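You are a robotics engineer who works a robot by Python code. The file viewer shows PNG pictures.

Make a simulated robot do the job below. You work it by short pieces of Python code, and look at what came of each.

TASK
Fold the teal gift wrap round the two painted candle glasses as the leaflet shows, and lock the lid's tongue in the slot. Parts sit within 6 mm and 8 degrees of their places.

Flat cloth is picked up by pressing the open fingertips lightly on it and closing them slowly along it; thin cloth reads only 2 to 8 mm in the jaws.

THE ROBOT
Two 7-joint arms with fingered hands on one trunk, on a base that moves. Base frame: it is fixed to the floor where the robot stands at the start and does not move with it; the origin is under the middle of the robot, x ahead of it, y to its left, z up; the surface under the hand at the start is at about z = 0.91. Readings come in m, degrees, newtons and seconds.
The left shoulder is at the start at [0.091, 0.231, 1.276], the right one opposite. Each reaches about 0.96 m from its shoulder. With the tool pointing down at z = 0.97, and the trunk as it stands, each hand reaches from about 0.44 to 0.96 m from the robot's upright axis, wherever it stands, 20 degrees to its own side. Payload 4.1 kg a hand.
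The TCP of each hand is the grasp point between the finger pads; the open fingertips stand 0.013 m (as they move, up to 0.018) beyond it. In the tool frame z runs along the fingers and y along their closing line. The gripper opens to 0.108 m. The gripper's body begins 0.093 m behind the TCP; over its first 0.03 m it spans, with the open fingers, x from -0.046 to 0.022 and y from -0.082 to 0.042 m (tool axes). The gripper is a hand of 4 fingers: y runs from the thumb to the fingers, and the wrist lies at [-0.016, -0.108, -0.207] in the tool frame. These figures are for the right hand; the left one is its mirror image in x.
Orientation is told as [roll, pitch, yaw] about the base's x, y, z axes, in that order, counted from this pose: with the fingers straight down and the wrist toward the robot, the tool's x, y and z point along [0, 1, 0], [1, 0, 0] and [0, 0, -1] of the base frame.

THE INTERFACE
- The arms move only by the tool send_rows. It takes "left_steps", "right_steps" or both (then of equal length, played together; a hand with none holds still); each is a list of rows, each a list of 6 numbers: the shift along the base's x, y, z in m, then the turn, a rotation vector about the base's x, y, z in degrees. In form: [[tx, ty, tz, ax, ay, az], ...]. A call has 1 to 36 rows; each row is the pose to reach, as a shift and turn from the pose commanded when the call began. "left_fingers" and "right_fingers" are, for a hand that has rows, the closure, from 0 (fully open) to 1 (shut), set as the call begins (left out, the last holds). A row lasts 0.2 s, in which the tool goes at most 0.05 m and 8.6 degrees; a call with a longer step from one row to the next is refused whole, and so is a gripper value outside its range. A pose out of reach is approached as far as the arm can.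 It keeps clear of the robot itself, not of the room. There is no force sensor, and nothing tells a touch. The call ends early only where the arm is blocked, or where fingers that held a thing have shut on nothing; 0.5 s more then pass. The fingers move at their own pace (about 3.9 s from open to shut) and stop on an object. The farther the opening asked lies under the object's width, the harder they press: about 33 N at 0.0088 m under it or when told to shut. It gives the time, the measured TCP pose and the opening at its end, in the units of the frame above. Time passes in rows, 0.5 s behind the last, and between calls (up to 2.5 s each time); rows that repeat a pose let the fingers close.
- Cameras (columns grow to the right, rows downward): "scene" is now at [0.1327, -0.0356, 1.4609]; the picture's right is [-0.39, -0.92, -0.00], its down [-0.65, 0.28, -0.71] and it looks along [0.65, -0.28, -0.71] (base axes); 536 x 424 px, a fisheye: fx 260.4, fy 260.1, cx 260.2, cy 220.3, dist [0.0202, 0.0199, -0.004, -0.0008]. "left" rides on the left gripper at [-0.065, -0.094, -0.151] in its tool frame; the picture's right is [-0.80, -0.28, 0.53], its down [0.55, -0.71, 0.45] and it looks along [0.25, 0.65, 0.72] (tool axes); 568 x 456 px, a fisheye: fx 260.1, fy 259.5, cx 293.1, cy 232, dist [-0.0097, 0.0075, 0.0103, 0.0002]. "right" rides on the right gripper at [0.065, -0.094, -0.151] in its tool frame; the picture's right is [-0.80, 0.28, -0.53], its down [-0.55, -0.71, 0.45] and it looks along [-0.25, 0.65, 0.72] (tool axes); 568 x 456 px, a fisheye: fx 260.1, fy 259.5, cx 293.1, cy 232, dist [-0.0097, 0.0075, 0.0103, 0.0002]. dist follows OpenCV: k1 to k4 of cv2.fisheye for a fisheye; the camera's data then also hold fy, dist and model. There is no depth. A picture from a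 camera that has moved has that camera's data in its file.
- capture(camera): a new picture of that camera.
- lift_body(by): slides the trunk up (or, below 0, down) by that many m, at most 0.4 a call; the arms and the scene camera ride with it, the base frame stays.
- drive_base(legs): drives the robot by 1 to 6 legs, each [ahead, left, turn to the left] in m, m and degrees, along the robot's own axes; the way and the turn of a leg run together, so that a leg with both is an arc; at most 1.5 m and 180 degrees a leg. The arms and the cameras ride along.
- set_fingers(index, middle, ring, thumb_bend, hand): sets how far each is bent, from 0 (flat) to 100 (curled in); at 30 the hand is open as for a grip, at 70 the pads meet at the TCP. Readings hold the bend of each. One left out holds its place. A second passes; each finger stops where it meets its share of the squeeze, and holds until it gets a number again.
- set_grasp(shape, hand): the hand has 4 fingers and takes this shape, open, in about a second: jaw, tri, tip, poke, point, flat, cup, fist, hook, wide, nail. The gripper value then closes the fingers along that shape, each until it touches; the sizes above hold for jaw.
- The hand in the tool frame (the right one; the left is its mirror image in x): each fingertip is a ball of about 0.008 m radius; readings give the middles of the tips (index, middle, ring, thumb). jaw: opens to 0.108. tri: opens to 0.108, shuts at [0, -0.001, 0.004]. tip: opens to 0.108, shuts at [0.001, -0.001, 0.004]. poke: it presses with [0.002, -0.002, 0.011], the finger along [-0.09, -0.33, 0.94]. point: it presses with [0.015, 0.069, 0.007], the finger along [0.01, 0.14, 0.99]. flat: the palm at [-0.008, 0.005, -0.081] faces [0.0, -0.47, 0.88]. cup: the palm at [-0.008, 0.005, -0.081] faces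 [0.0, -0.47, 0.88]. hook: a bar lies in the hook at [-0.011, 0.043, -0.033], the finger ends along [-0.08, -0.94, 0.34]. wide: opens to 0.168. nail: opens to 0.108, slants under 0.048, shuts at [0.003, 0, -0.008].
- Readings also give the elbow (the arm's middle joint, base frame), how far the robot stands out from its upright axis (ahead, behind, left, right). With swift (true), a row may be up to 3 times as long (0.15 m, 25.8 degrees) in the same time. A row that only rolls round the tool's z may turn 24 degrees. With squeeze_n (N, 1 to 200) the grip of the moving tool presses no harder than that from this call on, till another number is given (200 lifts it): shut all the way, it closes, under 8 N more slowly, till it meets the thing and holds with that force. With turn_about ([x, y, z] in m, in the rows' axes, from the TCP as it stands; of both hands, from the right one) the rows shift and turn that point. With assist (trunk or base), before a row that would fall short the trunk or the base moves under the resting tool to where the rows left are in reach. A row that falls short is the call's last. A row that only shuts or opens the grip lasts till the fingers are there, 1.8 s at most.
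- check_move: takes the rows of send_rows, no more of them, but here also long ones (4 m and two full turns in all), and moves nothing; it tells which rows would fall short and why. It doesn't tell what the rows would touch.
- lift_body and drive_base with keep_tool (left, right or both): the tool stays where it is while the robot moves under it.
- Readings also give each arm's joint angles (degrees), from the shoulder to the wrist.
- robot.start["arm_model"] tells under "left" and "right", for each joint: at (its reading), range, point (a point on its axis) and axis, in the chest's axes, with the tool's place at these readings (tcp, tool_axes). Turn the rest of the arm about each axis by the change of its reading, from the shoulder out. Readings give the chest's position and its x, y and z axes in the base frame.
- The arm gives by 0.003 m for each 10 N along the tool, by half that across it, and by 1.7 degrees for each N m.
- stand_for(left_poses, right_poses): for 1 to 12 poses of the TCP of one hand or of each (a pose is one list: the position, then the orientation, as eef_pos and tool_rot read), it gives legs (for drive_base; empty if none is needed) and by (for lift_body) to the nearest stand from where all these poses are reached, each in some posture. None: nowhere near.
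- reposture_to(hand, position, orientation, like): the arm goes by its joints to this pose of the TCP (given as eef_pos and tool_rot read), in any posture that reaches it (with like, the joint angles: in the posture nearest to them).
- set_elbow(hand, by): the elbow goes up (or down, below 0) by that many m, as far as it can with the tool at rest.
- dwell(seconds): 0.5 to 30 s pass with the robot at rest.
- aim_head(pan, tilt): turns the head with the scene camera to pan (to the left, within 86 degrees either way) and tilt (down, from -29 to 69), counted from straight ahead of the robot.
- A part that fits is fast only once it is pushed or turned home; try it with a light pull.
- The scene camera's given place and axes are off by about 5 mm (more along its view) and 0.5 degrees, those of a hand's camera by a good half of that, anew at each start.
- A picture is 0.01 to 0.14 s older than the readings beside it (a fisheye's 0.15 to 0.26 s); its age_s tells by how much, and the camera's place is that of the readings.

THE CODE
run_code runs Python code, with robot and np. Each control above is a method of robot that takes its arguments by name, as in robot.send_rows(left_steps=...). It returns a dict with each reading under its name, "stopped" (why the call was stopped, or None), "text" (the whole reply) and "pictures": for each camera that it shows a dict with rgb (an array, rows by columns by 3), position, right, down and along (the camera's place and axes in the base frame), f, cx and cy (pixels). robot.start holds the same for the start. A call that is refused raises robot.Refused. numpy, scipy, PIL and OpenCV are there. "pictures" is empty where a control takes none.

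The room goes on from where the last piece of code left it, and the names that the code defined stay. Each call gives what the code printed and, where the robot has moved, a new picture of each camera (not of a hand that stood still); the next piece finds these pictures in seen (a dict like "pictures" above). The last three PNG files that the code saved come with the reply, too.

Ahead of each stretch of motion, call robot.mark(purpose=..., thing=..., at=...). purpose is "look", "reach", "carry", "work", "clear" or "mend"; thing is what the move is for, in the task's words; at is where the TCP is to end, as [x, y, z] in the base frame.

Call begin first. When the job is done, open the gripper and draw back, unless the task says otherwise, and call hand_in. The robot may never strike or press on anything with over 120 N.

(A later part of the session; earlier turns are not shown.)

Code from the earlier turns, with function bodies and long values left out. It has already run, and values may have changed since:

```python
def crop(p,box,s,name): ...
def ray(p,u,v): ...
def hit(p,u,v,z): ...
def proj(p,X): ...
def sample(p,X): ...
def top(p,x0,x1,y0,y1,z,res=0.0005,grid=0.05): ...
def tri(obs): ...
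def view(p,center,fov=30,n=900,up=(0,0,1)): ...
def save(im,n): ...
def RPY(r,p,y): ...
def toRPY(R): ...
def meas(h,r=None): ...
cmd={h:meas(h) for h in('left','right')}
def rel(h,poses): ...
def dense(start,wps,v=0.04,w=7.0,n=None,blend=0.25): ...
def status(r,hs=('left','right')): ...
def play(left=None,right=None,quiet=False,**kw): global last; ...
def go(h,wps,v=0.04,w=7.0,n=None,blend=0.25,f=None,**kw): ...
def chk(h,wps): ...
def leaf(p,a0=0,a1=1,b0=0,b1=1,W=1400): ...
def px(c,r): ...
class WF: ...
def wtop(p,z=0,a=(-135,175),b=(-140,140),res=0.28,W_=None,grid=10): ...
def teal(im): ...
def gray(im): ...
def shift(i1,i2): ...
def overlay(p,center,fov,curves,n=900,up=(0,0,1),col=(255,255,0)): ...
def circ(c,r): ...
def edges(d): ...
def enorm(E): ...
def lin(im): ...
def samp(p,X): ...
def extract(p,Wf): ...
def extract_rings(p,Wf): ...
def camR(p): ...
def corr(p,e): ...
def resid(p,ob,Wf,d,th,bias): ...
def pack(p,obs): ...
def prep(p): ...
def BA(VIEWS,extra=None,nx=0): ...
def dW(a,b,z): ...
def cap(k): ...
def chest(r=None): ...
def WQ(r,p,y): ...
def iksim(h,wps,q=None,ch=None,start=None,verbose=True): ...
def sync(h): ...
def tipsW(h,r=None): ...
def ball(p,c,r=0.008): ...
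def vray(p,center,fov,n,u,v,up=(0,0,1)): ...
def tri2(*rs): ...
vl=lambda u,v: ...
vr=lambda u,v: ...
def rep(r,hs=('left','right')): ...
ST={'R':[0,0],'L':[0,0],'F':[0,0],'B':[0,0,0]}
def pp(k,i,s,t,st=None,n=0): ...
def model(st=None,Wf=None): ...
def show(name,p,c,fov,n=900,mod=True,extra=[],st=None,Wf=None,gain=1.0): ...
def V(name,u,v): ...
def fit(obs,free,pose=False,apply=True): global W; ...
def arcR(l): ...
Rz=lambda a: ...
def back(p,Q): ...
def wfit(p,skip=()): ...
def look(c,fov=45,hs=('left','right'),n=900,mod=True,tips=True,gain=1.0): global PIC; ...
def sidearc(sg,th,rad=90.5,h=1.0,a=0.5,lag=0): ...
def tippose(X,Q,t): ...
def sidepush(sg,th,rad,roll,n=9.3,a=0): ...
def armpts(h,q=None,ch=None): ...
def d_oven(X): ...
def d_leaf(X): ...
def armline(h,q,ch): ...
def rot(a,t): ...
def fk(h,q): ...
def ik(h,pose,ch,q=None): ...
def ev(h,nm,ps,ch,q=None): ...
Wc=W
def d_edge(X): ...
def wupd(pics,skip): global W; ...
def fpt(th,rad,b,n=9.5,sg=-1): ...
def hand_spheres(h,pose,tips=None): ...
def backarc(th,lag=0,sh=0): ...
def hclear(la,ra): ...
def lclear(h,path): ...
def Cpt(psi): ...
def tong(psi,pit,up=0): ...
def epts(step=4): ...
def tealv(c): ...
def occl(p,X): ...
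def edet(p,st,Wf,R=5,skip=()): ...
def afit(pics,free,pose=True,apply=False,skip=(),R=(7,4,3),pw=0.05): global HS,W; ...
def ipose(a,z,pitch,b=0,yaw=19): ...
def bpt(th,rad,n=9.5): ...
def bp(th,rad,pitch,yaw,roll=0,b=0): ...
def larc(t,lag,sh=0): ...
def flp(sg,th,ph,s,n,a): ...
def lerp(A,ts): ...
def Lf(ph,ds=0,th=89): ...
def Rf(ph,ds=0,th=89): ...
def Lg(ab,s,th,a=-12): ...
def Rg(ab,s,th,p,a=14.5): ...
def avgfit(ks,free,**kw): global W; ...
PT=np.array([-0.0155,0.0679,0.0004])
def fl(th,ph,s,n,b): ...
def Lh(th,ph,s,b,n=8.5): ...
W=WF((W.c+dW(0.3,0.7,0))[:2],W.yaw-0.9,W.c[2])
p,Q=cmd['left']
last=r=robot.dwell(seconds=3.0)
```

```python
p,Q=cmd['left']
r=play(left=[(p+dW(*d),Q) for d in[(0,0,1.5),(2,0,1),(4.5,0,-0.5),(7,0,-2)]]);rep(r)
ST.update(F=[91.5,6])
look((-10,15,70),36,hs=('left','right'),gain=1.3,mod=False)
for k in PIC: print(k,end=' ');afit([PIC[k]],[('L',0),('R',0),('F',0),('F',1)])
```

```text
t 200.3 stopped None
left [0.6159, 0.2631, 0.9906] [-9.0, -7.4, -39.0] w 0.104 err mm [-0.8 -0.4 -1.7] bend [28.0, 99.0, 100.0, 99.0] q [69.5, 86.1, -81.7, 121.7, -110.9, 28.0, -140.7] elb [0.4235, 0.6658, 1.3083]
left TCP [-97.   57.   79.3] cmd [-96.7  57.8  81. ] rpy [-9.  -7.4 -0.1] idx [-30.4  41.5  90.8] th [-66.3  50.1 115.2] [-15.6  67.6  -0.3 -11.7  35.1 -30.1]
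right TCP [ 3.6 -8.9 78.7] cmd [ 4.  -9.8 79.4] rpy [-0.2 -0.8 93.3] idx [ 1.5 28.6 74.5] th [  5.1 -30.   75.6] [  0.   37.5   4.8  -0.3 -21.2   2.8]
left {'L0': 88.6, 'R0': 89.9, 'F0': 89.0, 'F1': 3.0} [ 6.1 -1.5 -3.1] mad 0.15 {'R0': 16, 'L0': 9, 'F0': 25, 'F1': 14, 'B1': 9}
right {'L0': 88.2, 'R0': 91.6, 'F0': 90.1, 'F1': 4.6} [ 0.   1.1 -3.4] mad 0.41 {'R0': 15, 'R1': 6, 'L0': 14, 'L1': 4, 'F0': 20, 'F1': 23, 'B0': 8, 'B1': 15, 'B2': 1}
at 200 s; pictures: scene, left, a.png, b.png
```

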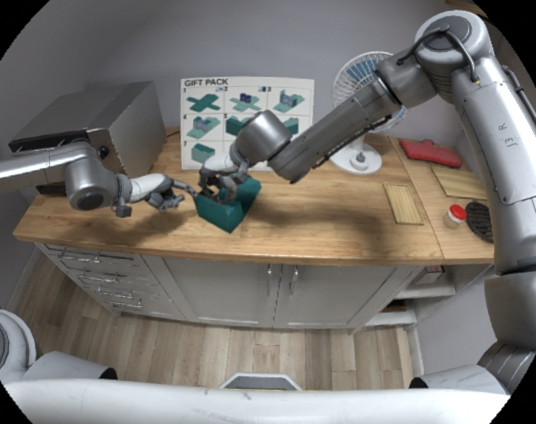

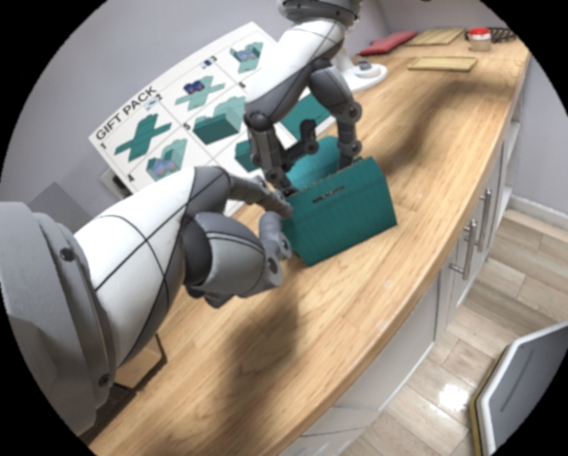

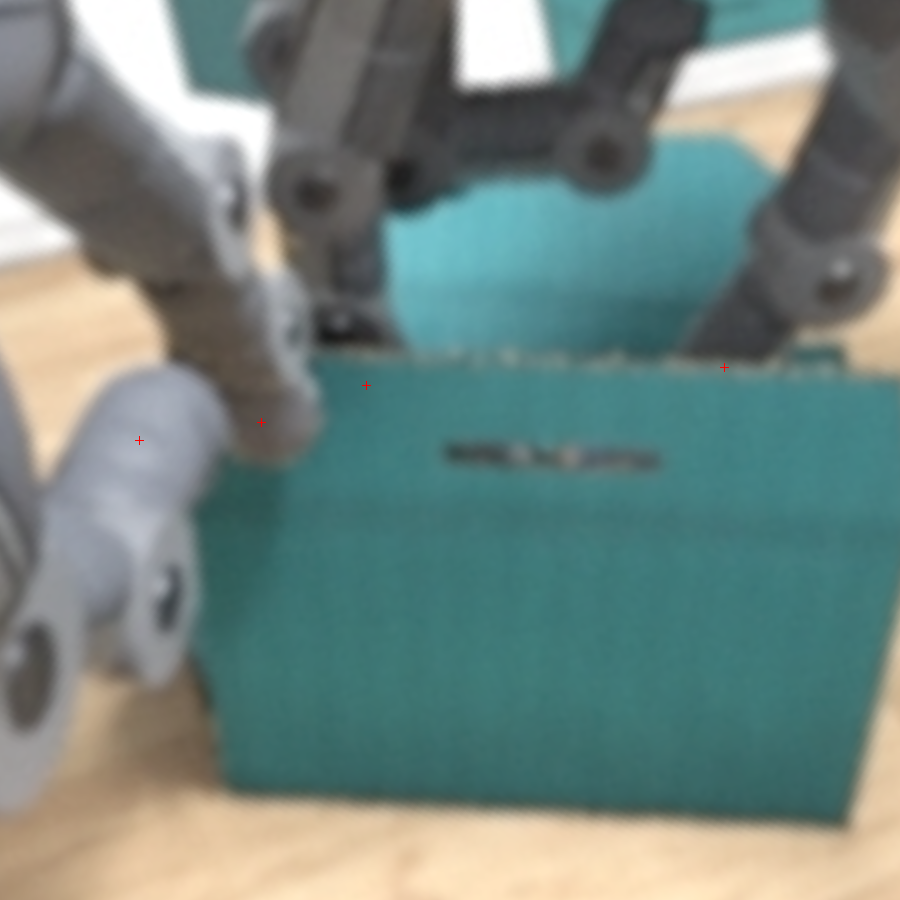

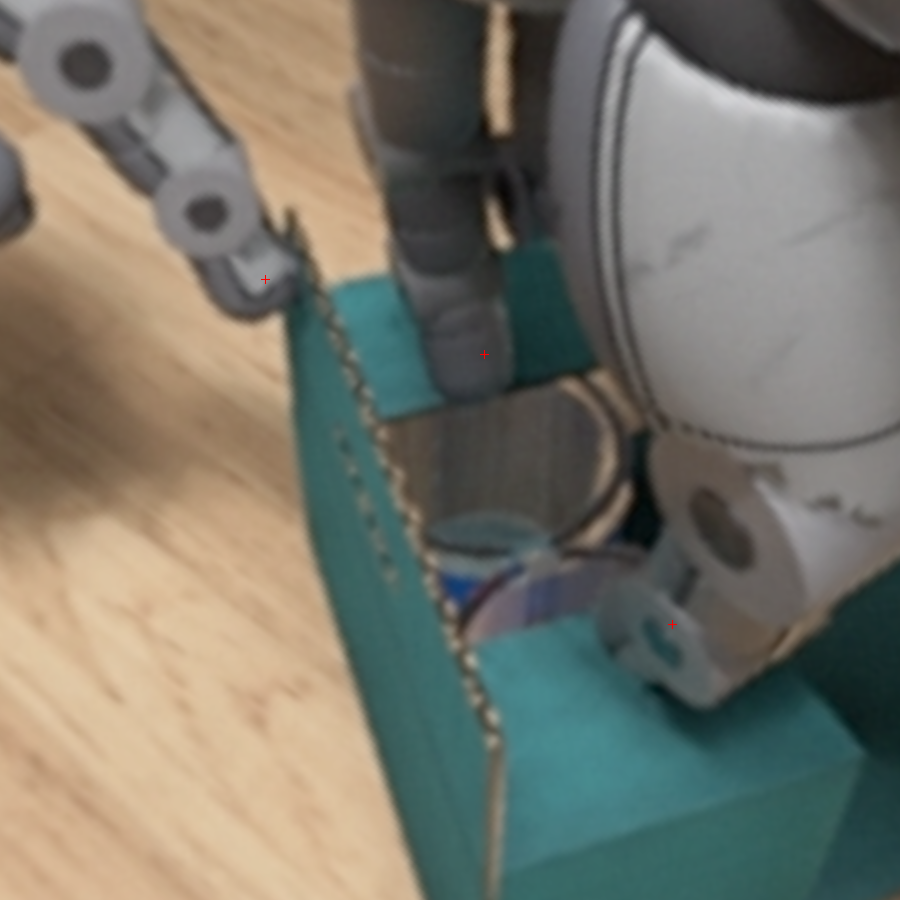

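```python
W=WF((W.c+dW(2.9,-0.2,0))[:2],W.yaw-3.2,W.c[2]);rep(last)
tp=np.array(last['right_fingertips']);p,Q=cmd['right'];o=toRPY(W.R.T@Q);ci=W.inv(p+Q@tp[0]);ct=W.inv(p+Q@tp[3]);print(ci,ct,o)
d=np.linalg.norm((ci-ct)[:2]);y1=o[2]-np.degrees((12-ci[0])/d)
P1=tippose(ct,WQ(o[0],o[1],y1),tp[3]);ci1=W.inv(P1[0]+P1[1]@tp[0]);ci2=np.array([12,ci[1],ci[2]])
P2=tippose(ci2,WQ(o[0],o[1],y1+np.degrees((13-ct[0])/d)),tp[0]);print(ci1,W.inv(P2[0]+P2[1]@tp[3]))
Rr=lerp([cmd['right'],P1,P2],[0.12,0.35,0.62,0.87,1.08,1.35,1.65,1.88,2])
p,Q=cmd['left'];cl=W.inv(p+Q@PT);ol=toRPY(W.R.T@Q);print(cl,ol)
L=dense(cmd['left'],[tippose(cl+[-2,-6,1],WQ(*ol),PT),tippose((cl[0]-2,2,cl[2]+2.5),WQ(-7,-7,0),PT)],n=9)
c=robot.check_move(left_steps=rel('left',L),right_steps=rel('right',Rr));print(c['text'],hclear(L,Rr))
if 'every row is in reach' in c['text']:
    robot.mark(purpose='mend',thing="gift wrap's slotted ledge",at=list(map(float,L[-1][0])))
    r=play(left=L,right=Rr);rep(r);ST.update(F=[90,3])
    look((-10,0,65),42,hs=('left','right','scene'),gain=1.2)
    for k in PIC: print(k,end=' ');afit([PIC[k]],[('L',0),('R',0),('F',0),('F',1)])
```

```text
left TCP [-103.    51.5   79.3] cmd [-102.6   52.3   81. ] rpy [-9.  -7.4  3.1] idx [-35.5  39.7  90.8] th [-71.9  46.3 115.2] [-15.6  67.6  -0.3 -11.7  35.1 -30.1]
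right TCP [ 1.2 -8.6 78.7] cmd [ 1.6 -9.5 79.4] rpy [-0.2 -0.8 96.5] idx [-3.1 28.7 74.5] th [  3.8 -29.6  75.6] [  0.   37.5   4.8  -0.3 -21.2   2.8]
[-2.5166 27.8342 75.1557] [  4.2254 -30.5004  76.3359] [ 0.  -0.8 96.3]
[11.9625 27.7106 75.1557] [ 13.0148 -30.88    76.3359]
[-34.7826  40.5032  91.3422] [-9.0667 -7.      3.    ]
every row is in reach
left fingertips at the last pose, as now bent (base frame): [[0.633, 0.182, 1.005], [0.594, 0.261, 1.052], [0.601, 0.277, 1.057], [0.61, 0.212, 1.029]]
right fingertips at the last pose, as now bent (base frame): [[0.685, 0.17, 0.985], [0.663, 0.131, 1.043], [0.686, 0.127, 1.019], [0.647, 0.124, 0.987]] [-1.  2.  6. 11. 13. 12. 11. 12. 12.]
t 202.6 stopped None
left [0.5914, 0.2361, 0.9938] [-7.0, -7.7, -41.7] w 0.104 err mm [-0.9 -2.4 -1.6] bend [28.0, 99.0, 100.0, 99.0] q [69.7, 83.6, -78.3, 127.3, -118.8, 34.2, -132.5] elb [0.4343, 0.6601, 1.3017]
right [0.6609, 0.1413, 0.9908] [0.1, -0.7, 49.1] w 0.0439 err mm [0.3 1.  0.1] bend [47.0, 94.0, 77.0, 59.0] q [111.2, 29.9, -124.1, 106.4, 35.6, -13.3, 87.7] elb [0.4529, -0.1911, 1.4042]
left TCP [-103.1   15.1   82.5] cmd [-104.    17.4   84.1] rpy [-7.  -7.7  0.4] idx [-36.3   0.2  93. ] th [-72.4   7.3 118.3] [-15.3  67.5   0.4 -11.7  35.1 -30.1]
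right TCP [12.1 -8.8 79.5] cmd [12.5 -9.7 79.4] rpy [ 0.1 -0.7 91.2] idx [11.3 28.8 75.2] th [ 12.8 -29.9  76.5] [  0.   37.5   4.8  -0.3 -21.2   2.8]
left {'L0': 88.0, 'R0': 93.0, 'F0': 94.2, 'F1': -5.6} [ 2.2 -3.4 -6. ] mad 0.27 {'F0': 15, 'F1': 6, 'B0': 13, 'B1': 1, 'B2': 2}
right {'L0': 76.2, 'R0': 92.3, 'F0': 89.2, 'F1': 1.2} [ 0.1  1.6 -1.4] mad 0.34 {'R0': 19, 'R1': 14, 'L0': 4, 'L1': 2, 'F0': 10, 'F1': 19, 'B0': 9, 'B1': 16, 'B2': 2}
scene {'L0': 87.6, 'R0': 74.7, 'F0': 91.2, 'F1': -8.1} [-0.8 -5.6  3. ] mad 0.37 {'R0': 10, 'L0': 11, 'L1': 1, 'F0': 13, 'F1': 12, 'B0': 11, 'B1': 16, 'B2': 3}
at 203 s; pictures: scene, right, left, a.png, b.png, c.png
```

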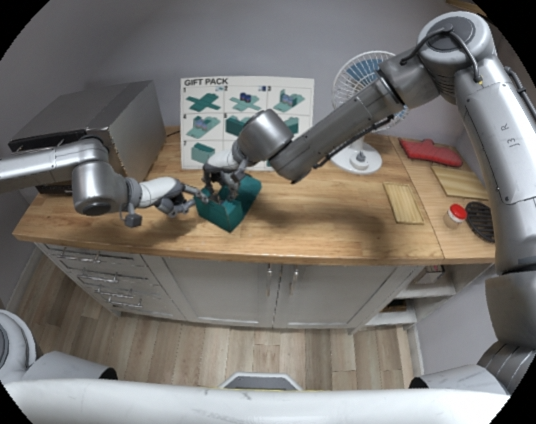

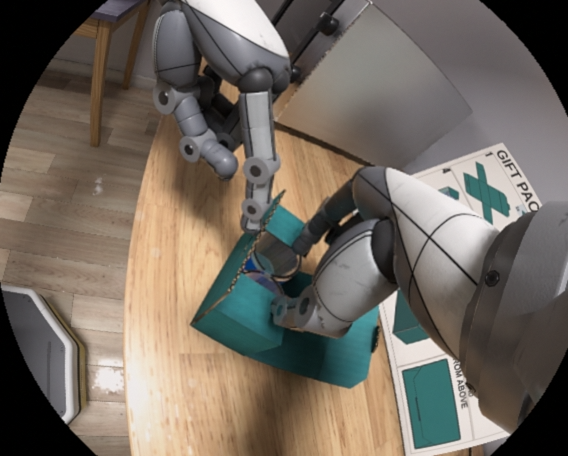

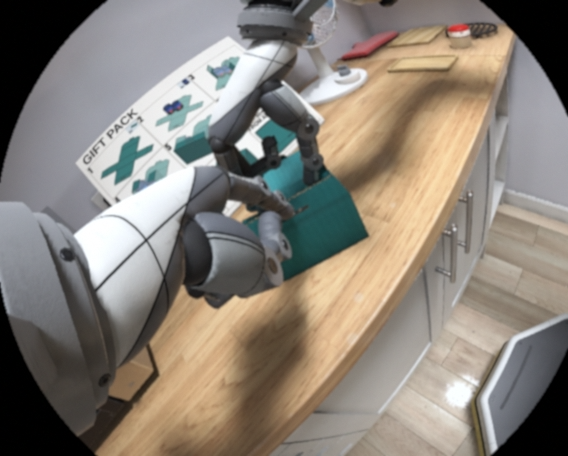

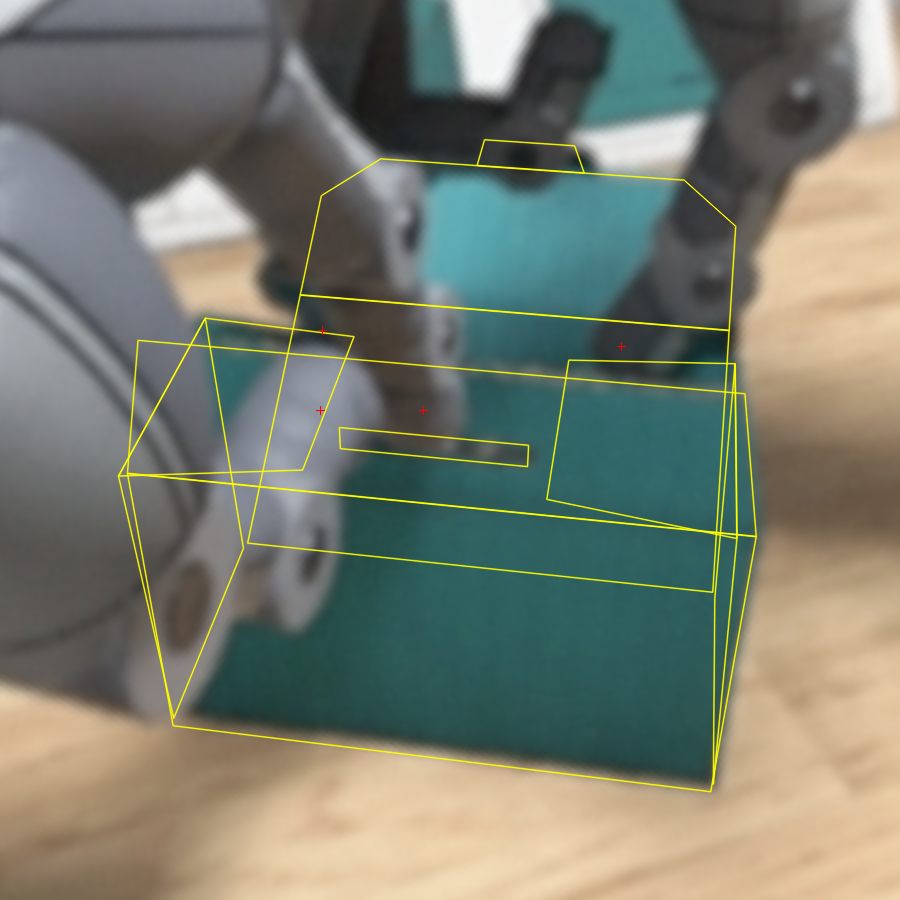

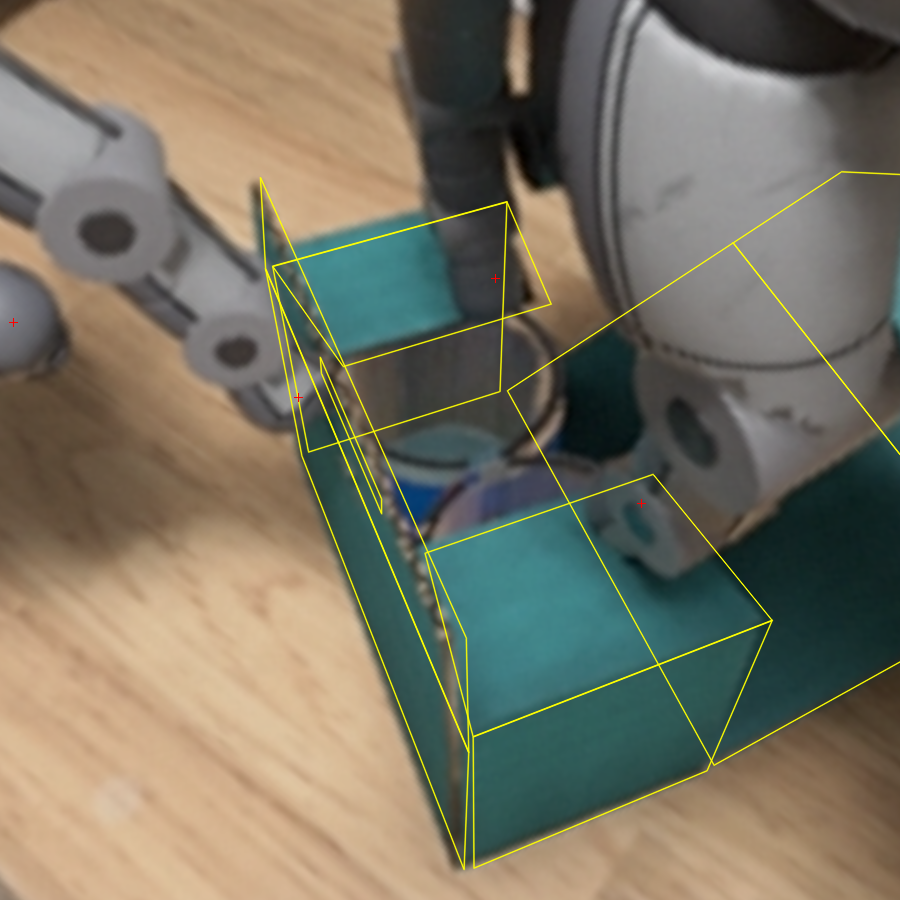

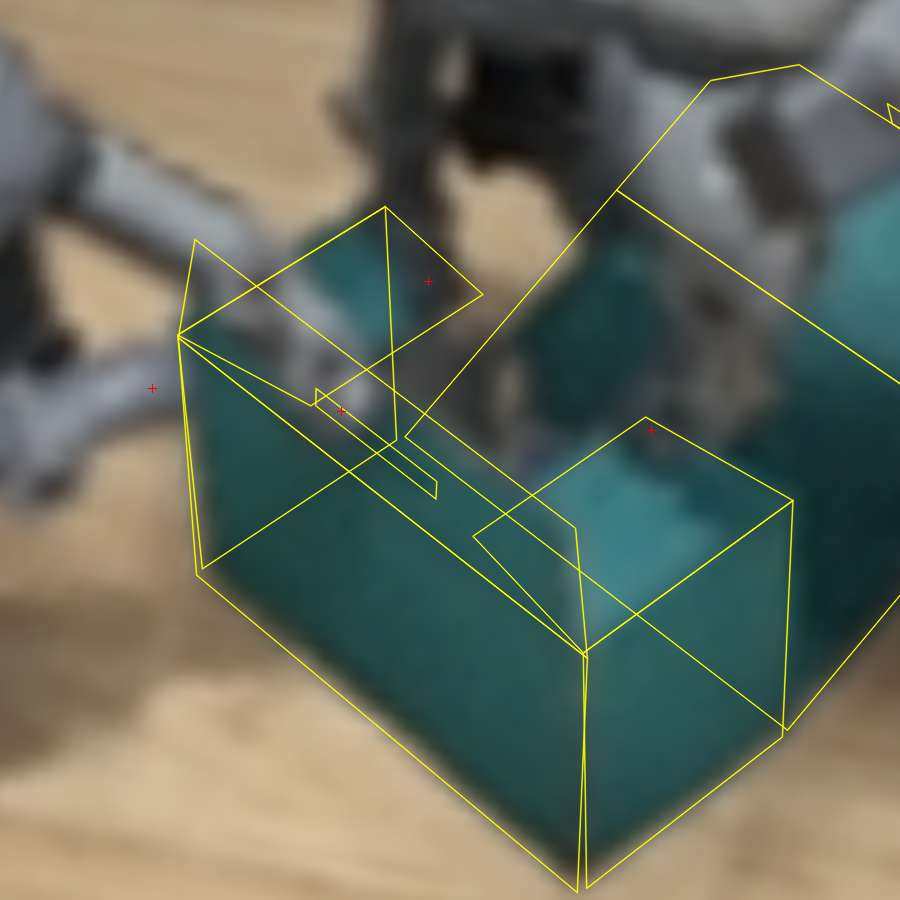

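```python
p,Q=cmd['left']
robot.mark(purpose='work',thing="gift wrap's slotted ledge",at=list(map(float,p+dW(11,0,-2.5))))
r=play(left=[(p+dW(*d),Q) for d in[(1,0,1.2),(3.5,0,0.8),(6.5,0,-0.3),(9.5,0,-1.7),(11,0,-2.5)]]);rep(r)
ST.update(F=[91.5,18])
look((-10,0,65),42,hs=('left','right','scene'),gain=1.2)
for k in PIC: print(k,end=' ');afit([PIC[k]],[('F',0),('F',1)],skip=('L','R'))
```

```text
t 204.1 stopped None
left [0.6003, 0.2313, 0.9918] [-7.0, -7.8, -41.8] w 0.0001 err mm [-0.2  0.2 -1.1] bend [27.0, 99.0, 100.0, 99.0] q [70.9, 81.9, -79.5, 125.7, -119.1, 33.9, -132.2] elb [0.4421, 0.6507, 1.3003]
left TCP [-93.2  17.5  80.5] cmd [-93.   17.4  81.6] rpy [-7.  -7.8  0.3] idx [-26.    2.9  91.5] th [-62.7   9.6 116.3] [-15.   68.    0.1 -11.7  35.1 -30.1]
right TCP [11.9 -8.6 79.1] cmd [12.5 -9.7 79.4] rpy [ 0.1 -0.7 91.2] idx [11.1 28.9 74.8] th [ 12.6 -29.8  76.1] [  0.   37.5   4.8  -0.3 -21.2   2.8]
left {'F0': 95.4, 'F1': -7.5} [ 6.6 -1.  -4. ] mad 0.2 {'F0': 14, 'F1': 8, 'B0': 7, 'B1': 1, 'B2': 2}
right {'F0': 91.3, 'F1': 4.2} [ 5.8  0.6 -4.4] mad 0.21 {'F0': 8, 'F1': 23, 'B0': 10, 'B1': 15, 'B2': 2}
scene {'F0': 89.4, 'F1': 5.5} [  6.3 -12.3   4.4] mad 0.54 {'F0': 17, 'F1': 11, 'B0': 15, 'B1': 16, 'B2': 5}
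at 204 s; pictures: scene, left, a.png, b.png, c.png
```

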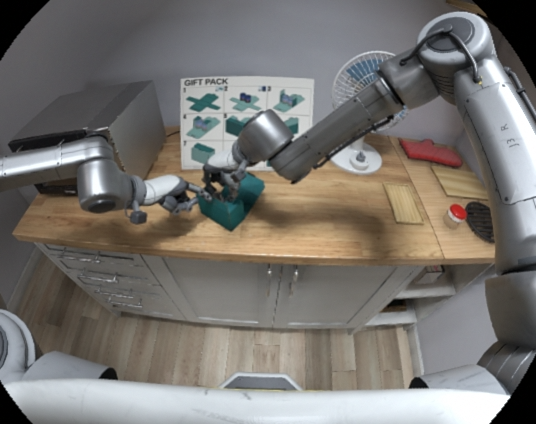

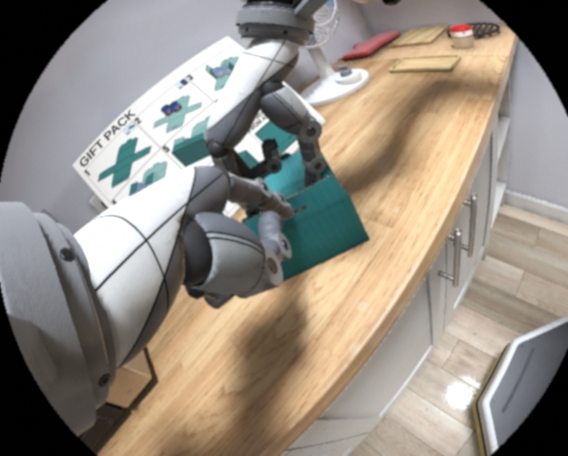

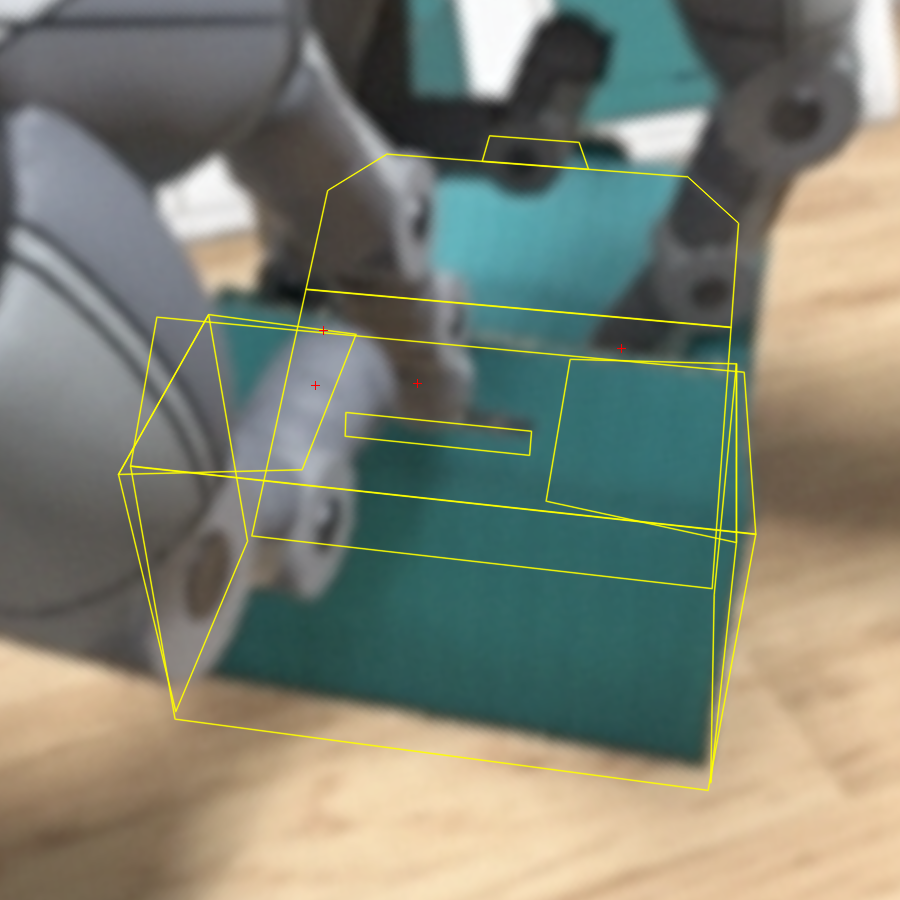

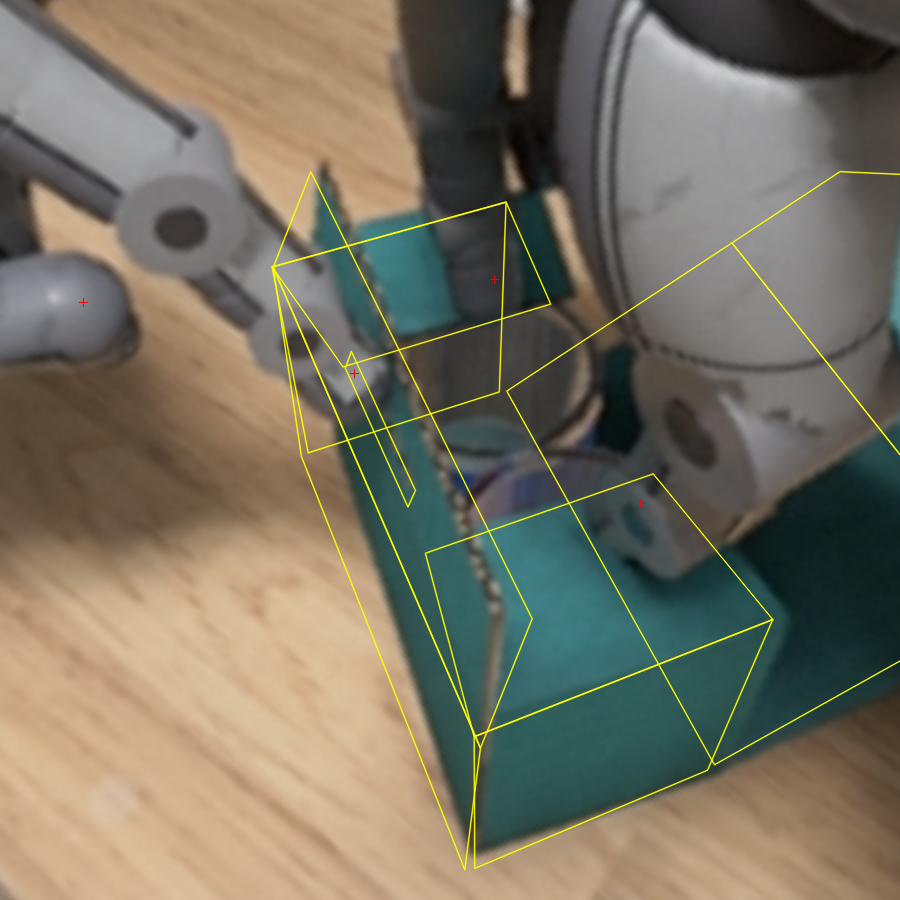

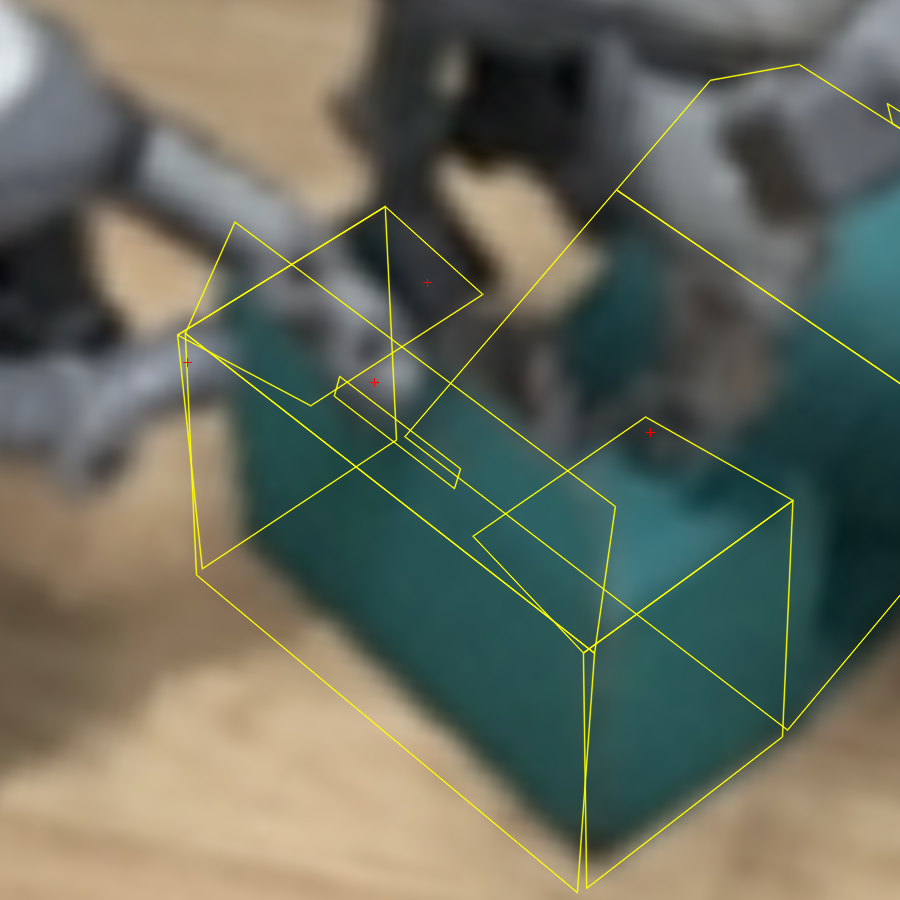

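```python
W=WF((W.c+dW(7.0,0,0))[:2],W.yaw-4.3,W.c[2]);ST.update(F=[91.3,4],L=[88,89],R=[92,87])
for k in PIC: print(k,end=' ');afit([PIC[k]],[('F',0),('F',1),('L',0),('R',0)],R=(3,2.5))
rep(last);print(W.yaw,W.c,Wc.yaw,Wc.c)
tp=np.array(last['right_fingertips']);p,Q=cmd['right'];o=toRPY(W.R.T@Q);ci=W.inv(p+Q@tp[0]);ct=W.inv(p+Q@tp[3]);print(ci,ct,o)
mid=(tp[0]+tp[3])/2;cm=(ci+ct)/2
def Rp(a,ro,dz=0,db=0): return tippose((a,cm[1]+db,cm[2]+dz),WQ(ro,-0.8+0.5*ro/48,90+1.2*ro/48),mid)
q=last['right_joint angles']
for a,ro in[(3,0),(0,12),(-4,24),(-8,36),(-12,48),(14,48)]:
    ps=Rp(a,ro);q=ev('right',(a,ro),ps,chest(),q);print(W.inv(ps[0]+ps[1]@tp[0]).round(1),W.inv(ps[0]+ps[1]@tp[3]).round(1),lclear('right',[ps]),hclear([cmd['left']],[ps]))
u=np.array([.02,.06,.13,.22,.31,.4,.5,.6,.69,.78,.87,.94,.98,1])
Rr=[tippose((cm[0]+(-13-cm[0])*t,cm[1],cm[2]),WQ(48*t,-0.8+0.5*t,o[2]+(91.2-o[2])*t),mid) for t in u]
print(robot.check_move(right_steps=rel('right',Rr))['text'])
```

```text
left {'F0': 96.0, 'F1': -8.8, 'L0': 88.0, 'R0': 92.0} [-0.5 -1.3 -0. ] mad 0.24 {'F0': 14, 'F1': 8, 'B0': 12, 'B1': 2, 'B2': 2}
right {'F0': 89.9, 'F1': 5.9, 'L0': 88.9, 'R0': 92.1} [0.2 0.7 0. ] mad 0.38 {'R0': 16, 'R1': 5, 'L0': 7, 'L1': 6, 'F0': 8, 'F1': 23, 'B0': 9, 'B1': 16, 'B2': 1}
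scene {'F0': 92.8, 'F1': -1.8, 'L0': 88.6, 'R0': 74.0} [ 1.5 -0.7  0.9] mad 0.15 {'R0': 8, 'R1': 1, 'L0': 8, 'F0': 9, 'F1': 6, 'B0': 15, 'B1': 16, 'B2': 6}
left TCP [-101.3    9.9   80.5] cmd [-101.     9.9   81.6] rpy [-7.  -7.8  4.6] idx [-33.2   0.4  91.5] th [-70.2   4.4 116.3] [-15.   68.    0.1 -11.7  35.1 -30.1]
right TCP [ 5.5 -8.2 79.1] cmd [ 6.2 -9.3 79.4] rpy [ 0.1 -0.7 95.5] idx [ 2.  29.2 74.8] th [  7.9 -29.3  76.1] [  0.   37.5   4.8  -0.3 -21.2   2.8]
-46.35881658976105 [0.663  0.1512 0.9113] -39.254401244778556 [0.6757 0.1408 0.9113]
[ 2.899  28.1308 75.1557] [  8.3133 -30.3421  76.3359] [ 0.     -0.8    94.9975]
   r (3, 0)         [ 110.   30. -122.  108.   37.  -19.   90.] e0.000 marg 25 oven 0.37 leaf 0.31 trunk 0.50 [ 0.46 -0.19  1.4 ]
[ 2.9 28.3 75.2] [  3.2 -30.5  76.3] [184.] [8.]
   r (0, 12)        [ 109.   31. -123.  104.   45.   -6.   86.] e0.000 marg 24 oven 0.38 leaf 0.29 trunk 0.52 [ 0.46 -0.2   1.39]
[-0.5 28.3 75.1] [  0.5 -30.5  76.3] [179.] [17.]
   r (-4, 24)       [ 108.   30. -129.   99.   47.   11.   92.] e0.000 marg 18 oven 0.40 leaf 0.26 trunk 0.54 [ 0.46 -0.19  1.39]
[-4.9 28.2 75.2] [ -3.1 -30.5  76.3] [167.] [19.]
   r (-8, 36)       [ 102.   31. -127.   90.   34.   24.  107.] e0.000 marg 20 oven 0.41 leaf 0.23 trunk 0.57 [ 0.46 -0.21  1.35]
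[-9.2 28.2 75.2] [ -6.8 -30.4  76.2] [153.] [20.]
   r (-12, 48)      [  95.   30. -123.   83.   29.   35.  115.] e0.000 marg 24 oven 0.42 leaf 0.20 trunk 0.58 [ 0.47 -0.22  1.3 ]
[-13.5  28.2  75.3] [-10.5 -30.4  76.1] [141.] [20.]
   r (14, 48)       [  93.   31. -122.   77.   25.   40.  119.] e0.000 marg 25 oven 0.43 leaf 0.18 trunk 0.59 [ 0.47 -0.23  1.29]
[12.5 28.2 75.3] [ 15.5 -30.4  76.1] [121.] [32.]
every row is in reach
right fingertips at the last pose, as now bent (base frame): [[0.673, 0.182, 0.986], [0.677, 0.117, 1.017], [0.683, 0.129, 0.987], [0.633, 0.138, 0.986]]
at 204 s; pictures: scene
```

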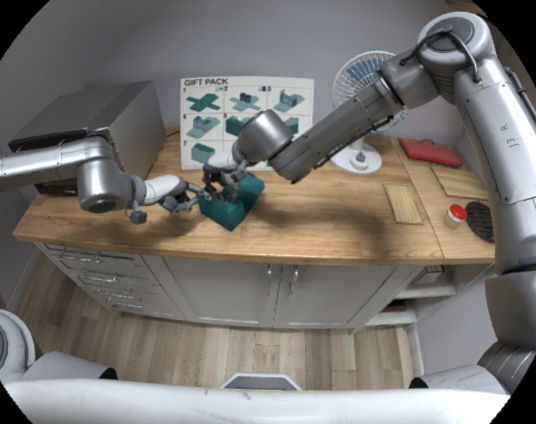

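```python
Rr=[tippose((cm[0]+(-14-cm[0])*t,cm[1]+1.2*min(1,2*t),cm[2]-0.5*t),WQ(48*t,-0.8,o[2]+(88.6-o[2])*t),mid) for t in u]
robot.mark(purpose='mend',thing="gift wrap's slotted ledge",at=list(map(float,Rr[-1][0])))
r=play(right=Rr);rep(r);print(W.inv(tipsW('right')).round(1))
look((-10,0,65),42,hs=('left','right','scene'),gain=1.2)
for k in PIC: print(k,end=' ');afit([PIC[k]],[('F',0),('F',1),('L',0),('R',0)],R=(4,3,2.5))
```

```text
t 207.4 stopped None
right [0.6495, 0.1544, 0.9878] [47.7, -1.0, 42.2] w 0.0434 err mm [ 0.3  0.5 -1.3] bend [47.0, 94.0, 77.0, 59.0] q [101.8, 28.4, -130.7, 90.2, 51.0, 33.1, 99.1] elb [0.4686, -0.2017, 1.3392]
left TCP [-100.3    9.5   81.5] cmd [-101.     9.9   81.6] rpy [-7.  -7.7  4.7] idx [-32.1   0.1  92.4] th [-69.1   4.1 117.3] [-15.   68.    0.1 -11.7  35.1 -30.1]
right TCP [-11.7  -7.6  76.5] cmd [-11.5  -8.2  77.8] rpy [47.7 -1.  88.6] idx [-14.3  30.   74. ] th [-14.1 -28.7  74.1] [  0.   37.5   4.8  -0.3 -21.2   2.8]
[[-14.3  30.   74. ]
 [ 33.1 -13.3 105.4]
 [ 29.1  -1.   74.6]
 [-14.1 -28.7  74.1]]
left {'F0': 102.2, 'F1': -14.7, 'L0': 97.9, 'R0': 89.6} [-3.1 -1.3 -1.7] mad 0.28 {'R1': 2, 'L1': 1, 'F0': 13, 'F1': 10, 'B0': 8, 'B1': 2}
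right {'F0': 92.0, 'F1': 0.5, 'L0': 88.0, 'R0': 90.5} [ 3.8  0.6 -0.2] mad 0.11 {'R0': 18, 'R1': 3, 'F0': 15, 'F1': 2, 'B0': 14}
scene {'F0': 89.7, 'F1': -0.9, 'L0': 84.0, 'R0': 68.5} [ 3.7 -2.4  1.6] mad 0.24 {'R0': 16, 'R1': 1, 'L0': 10, 'F0': 11, 'F1': 12, 'B0': 17, 'B1': 12}
at 207 s; pictures: scene, right, a.png, b.png, c.png
```

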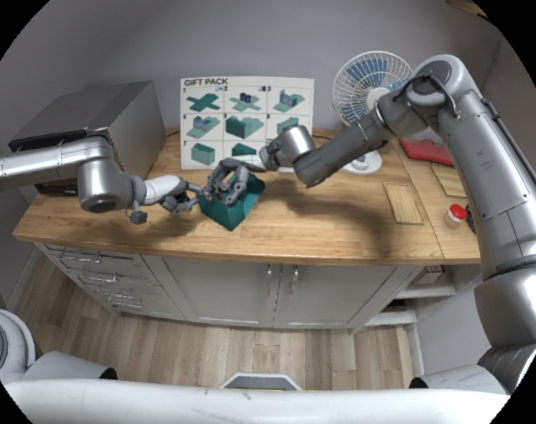

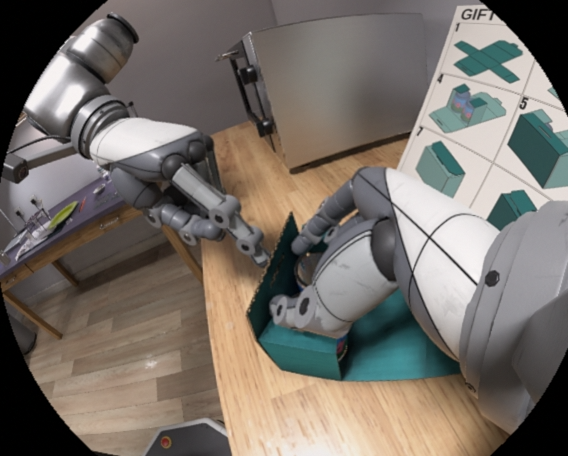

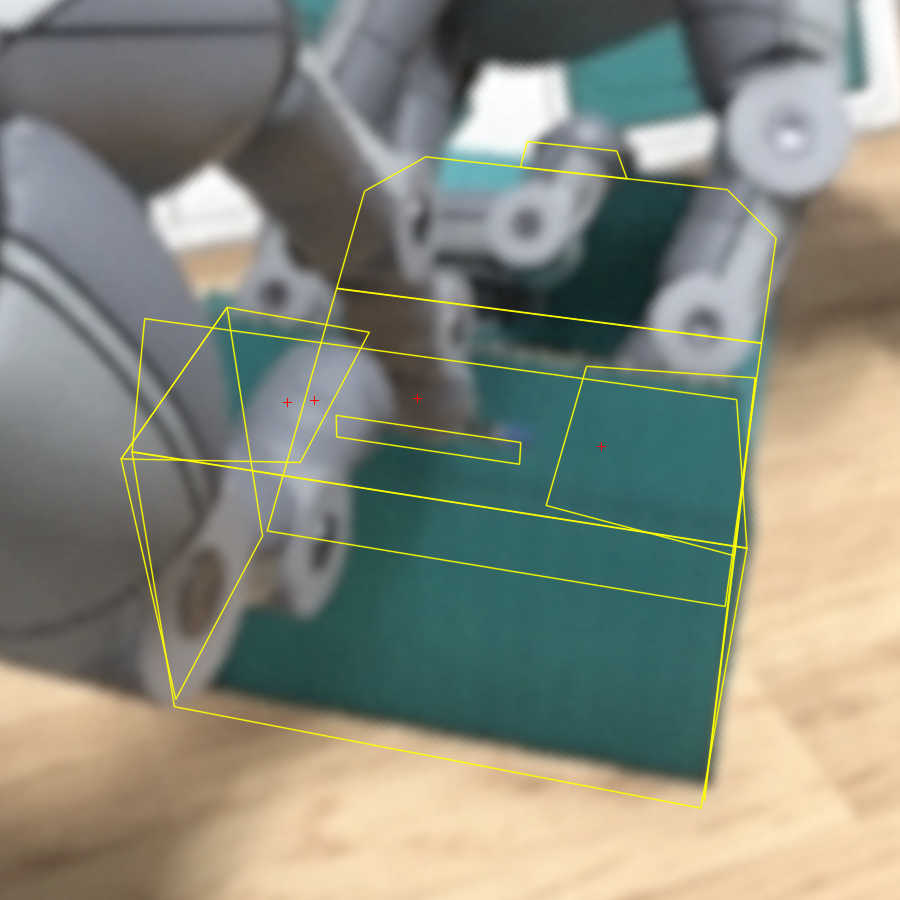

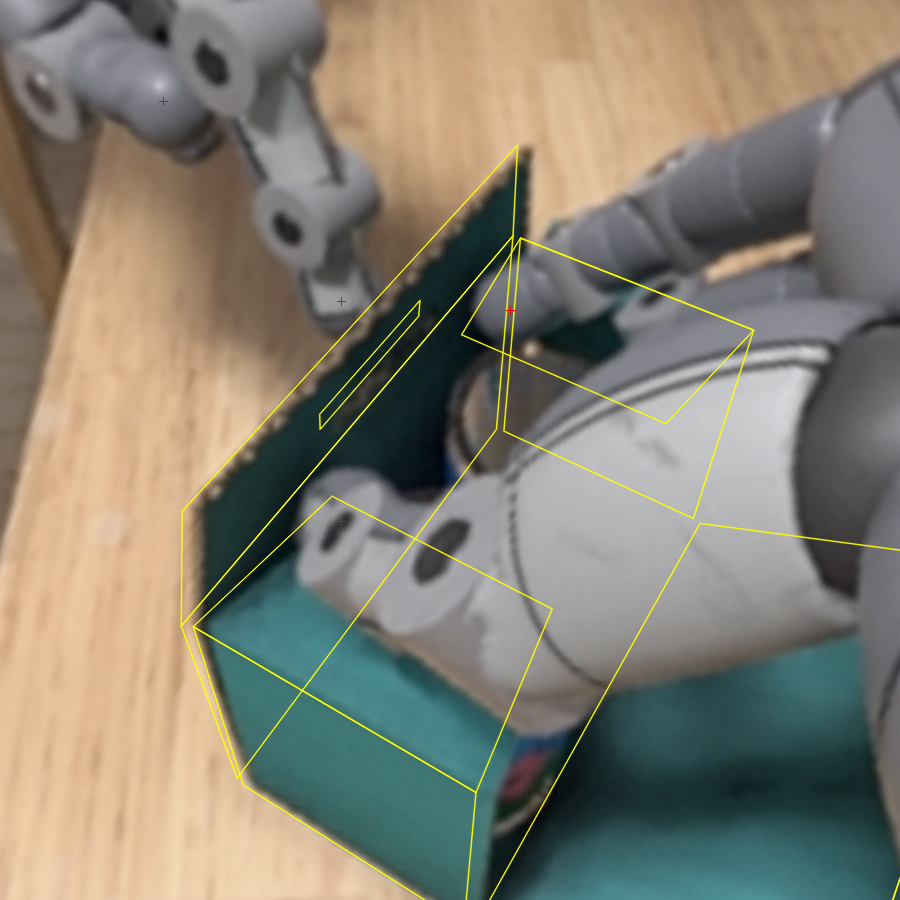

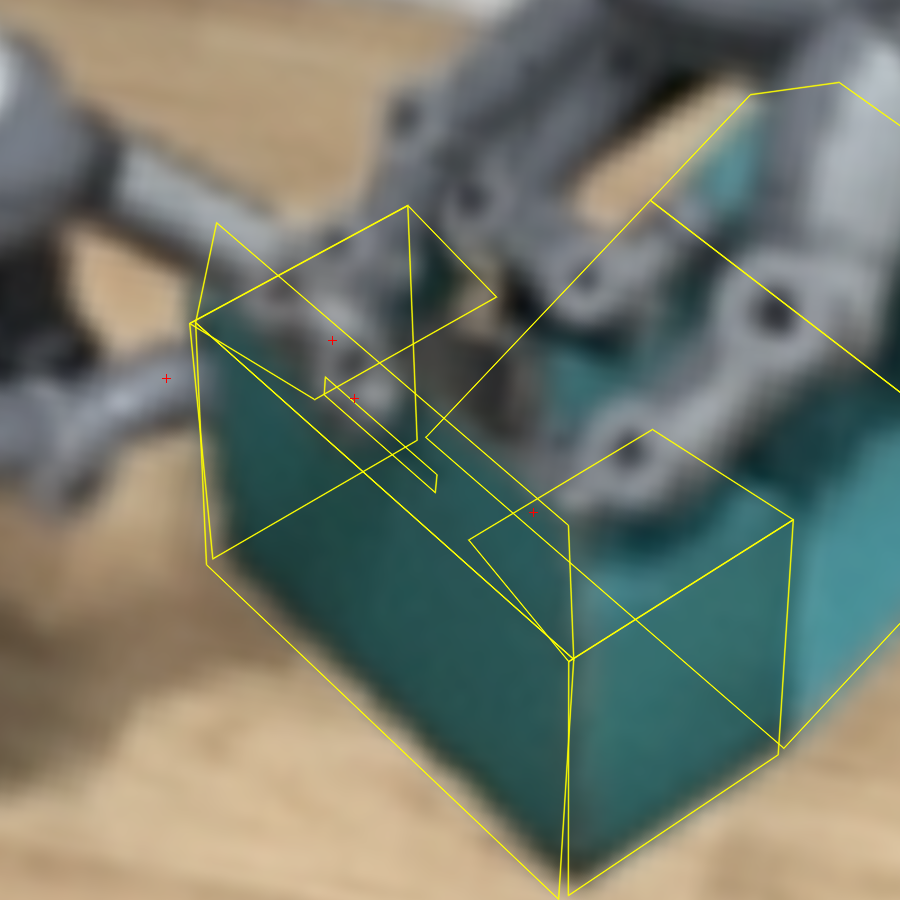

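```python
W=WF((W.c+dW(3.0,0,0))[:2],W.yaw,W.c[2])
p,Q=cmd['left'];pr,Qr=cmd['right']
robot.mark(purpose='work',thing="gift wrap's slotted ledge",at=list(map(float,p+dW(14,0,-1))))
L=[(p+dW(*d),Q) for d in[(1.5,0,1),(4,0,1),(6.5,0,0.7),(9,0,0.3),(11.5,0,-0.3),(13.3,0,-0.8),(14,0,-1)]]
Rr=[(pr+dW(d,0,0),Qr) for d in[0,0,0,0.7,1.6,2.3,2.5]]
r=play(left=L,right=Rr);rep(r);ST.update(F=[90,30])
look((-10,0,65),42,hs=('left','right','scene'),gain=1.2)
for k in PIC: print(k,end=' ');afit([PIC[k]],[('F',0),('F',1),('L',0),('R',0)],R=(5,3,2.5))
```

```text
t 209.3 stopped None
left [0.6094, 0.2209, 0.992] [-7.1, -7.7, -41.9] w 0.0001 err mm [-0.7 -0.1  0.1] bend [28.0, 99.0, 100.0, 99.0] q [71.4, 79.9, -79.4, 123.8, -118.4, 34.4, -132.7] elb [0.4539, 0.641, 1.2947]
right [0.6517, 0.1521, 0.9891] [47.5, -0.9, 42.0] w 0.0436 err mm [0.8 0.  0. ] bend [47.0, 94.0, 72.0, 59.0] q [101.8, 28.5, -130.9, 89.8, 50.9, 33.3, 99.3] elb [0.4702, -0.2075, 1.337]
left TCP [-90.5   9.3  80.7] cmd [-90.    9.9  80.6] rpy [-7.1 -7.7  4.5] idx [-24.6  -0.3  90.6] th [-59.3   3.8 116.5] [-14.7  65.7   0.7 -11.7  35.1 -30.1]
right TCP [-11.5  -7.6  77.8] cmd [-12.   -8.2  77.8] rpy [47.5 -0.9 88.4] idx [-12.6  30.7  74.8] th [-13.9 -28.7  75.4] [ -1.2  38.2   4.1  -0.3 -21.2   2.8]
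left {'F0': 89.3, 'F1': 21.6, 'L0': 88.0, 'R0': 92.0} [ 8.2 -2.3 -2.4] mad 0.22 {'F0': 14, 'F1': 4, 'B0': 8}
right {'F0': 92.2, 'F1': 30.0, 'L0': 88.0, 'R0': 90.6} [ 3.8  0.2 -0.9] mad 0.11 {'R0': 18, 'R1': 3, 'F0': 16, 'B0': 15}
scene {'F0': 81.6, 'F1': 24.0, 'L0': 62.3, 'R0': 67.6} [ 4.2 -0.9 -0.5] mad 0.17 {'R0': 9, 'R1': 1, 'L0': 7, 'F0': 10, 'F1': 10, 'B0': 17, 'B1': 11}
at 209 s; pictures: scene, left, a.png, b.png, c.png
```

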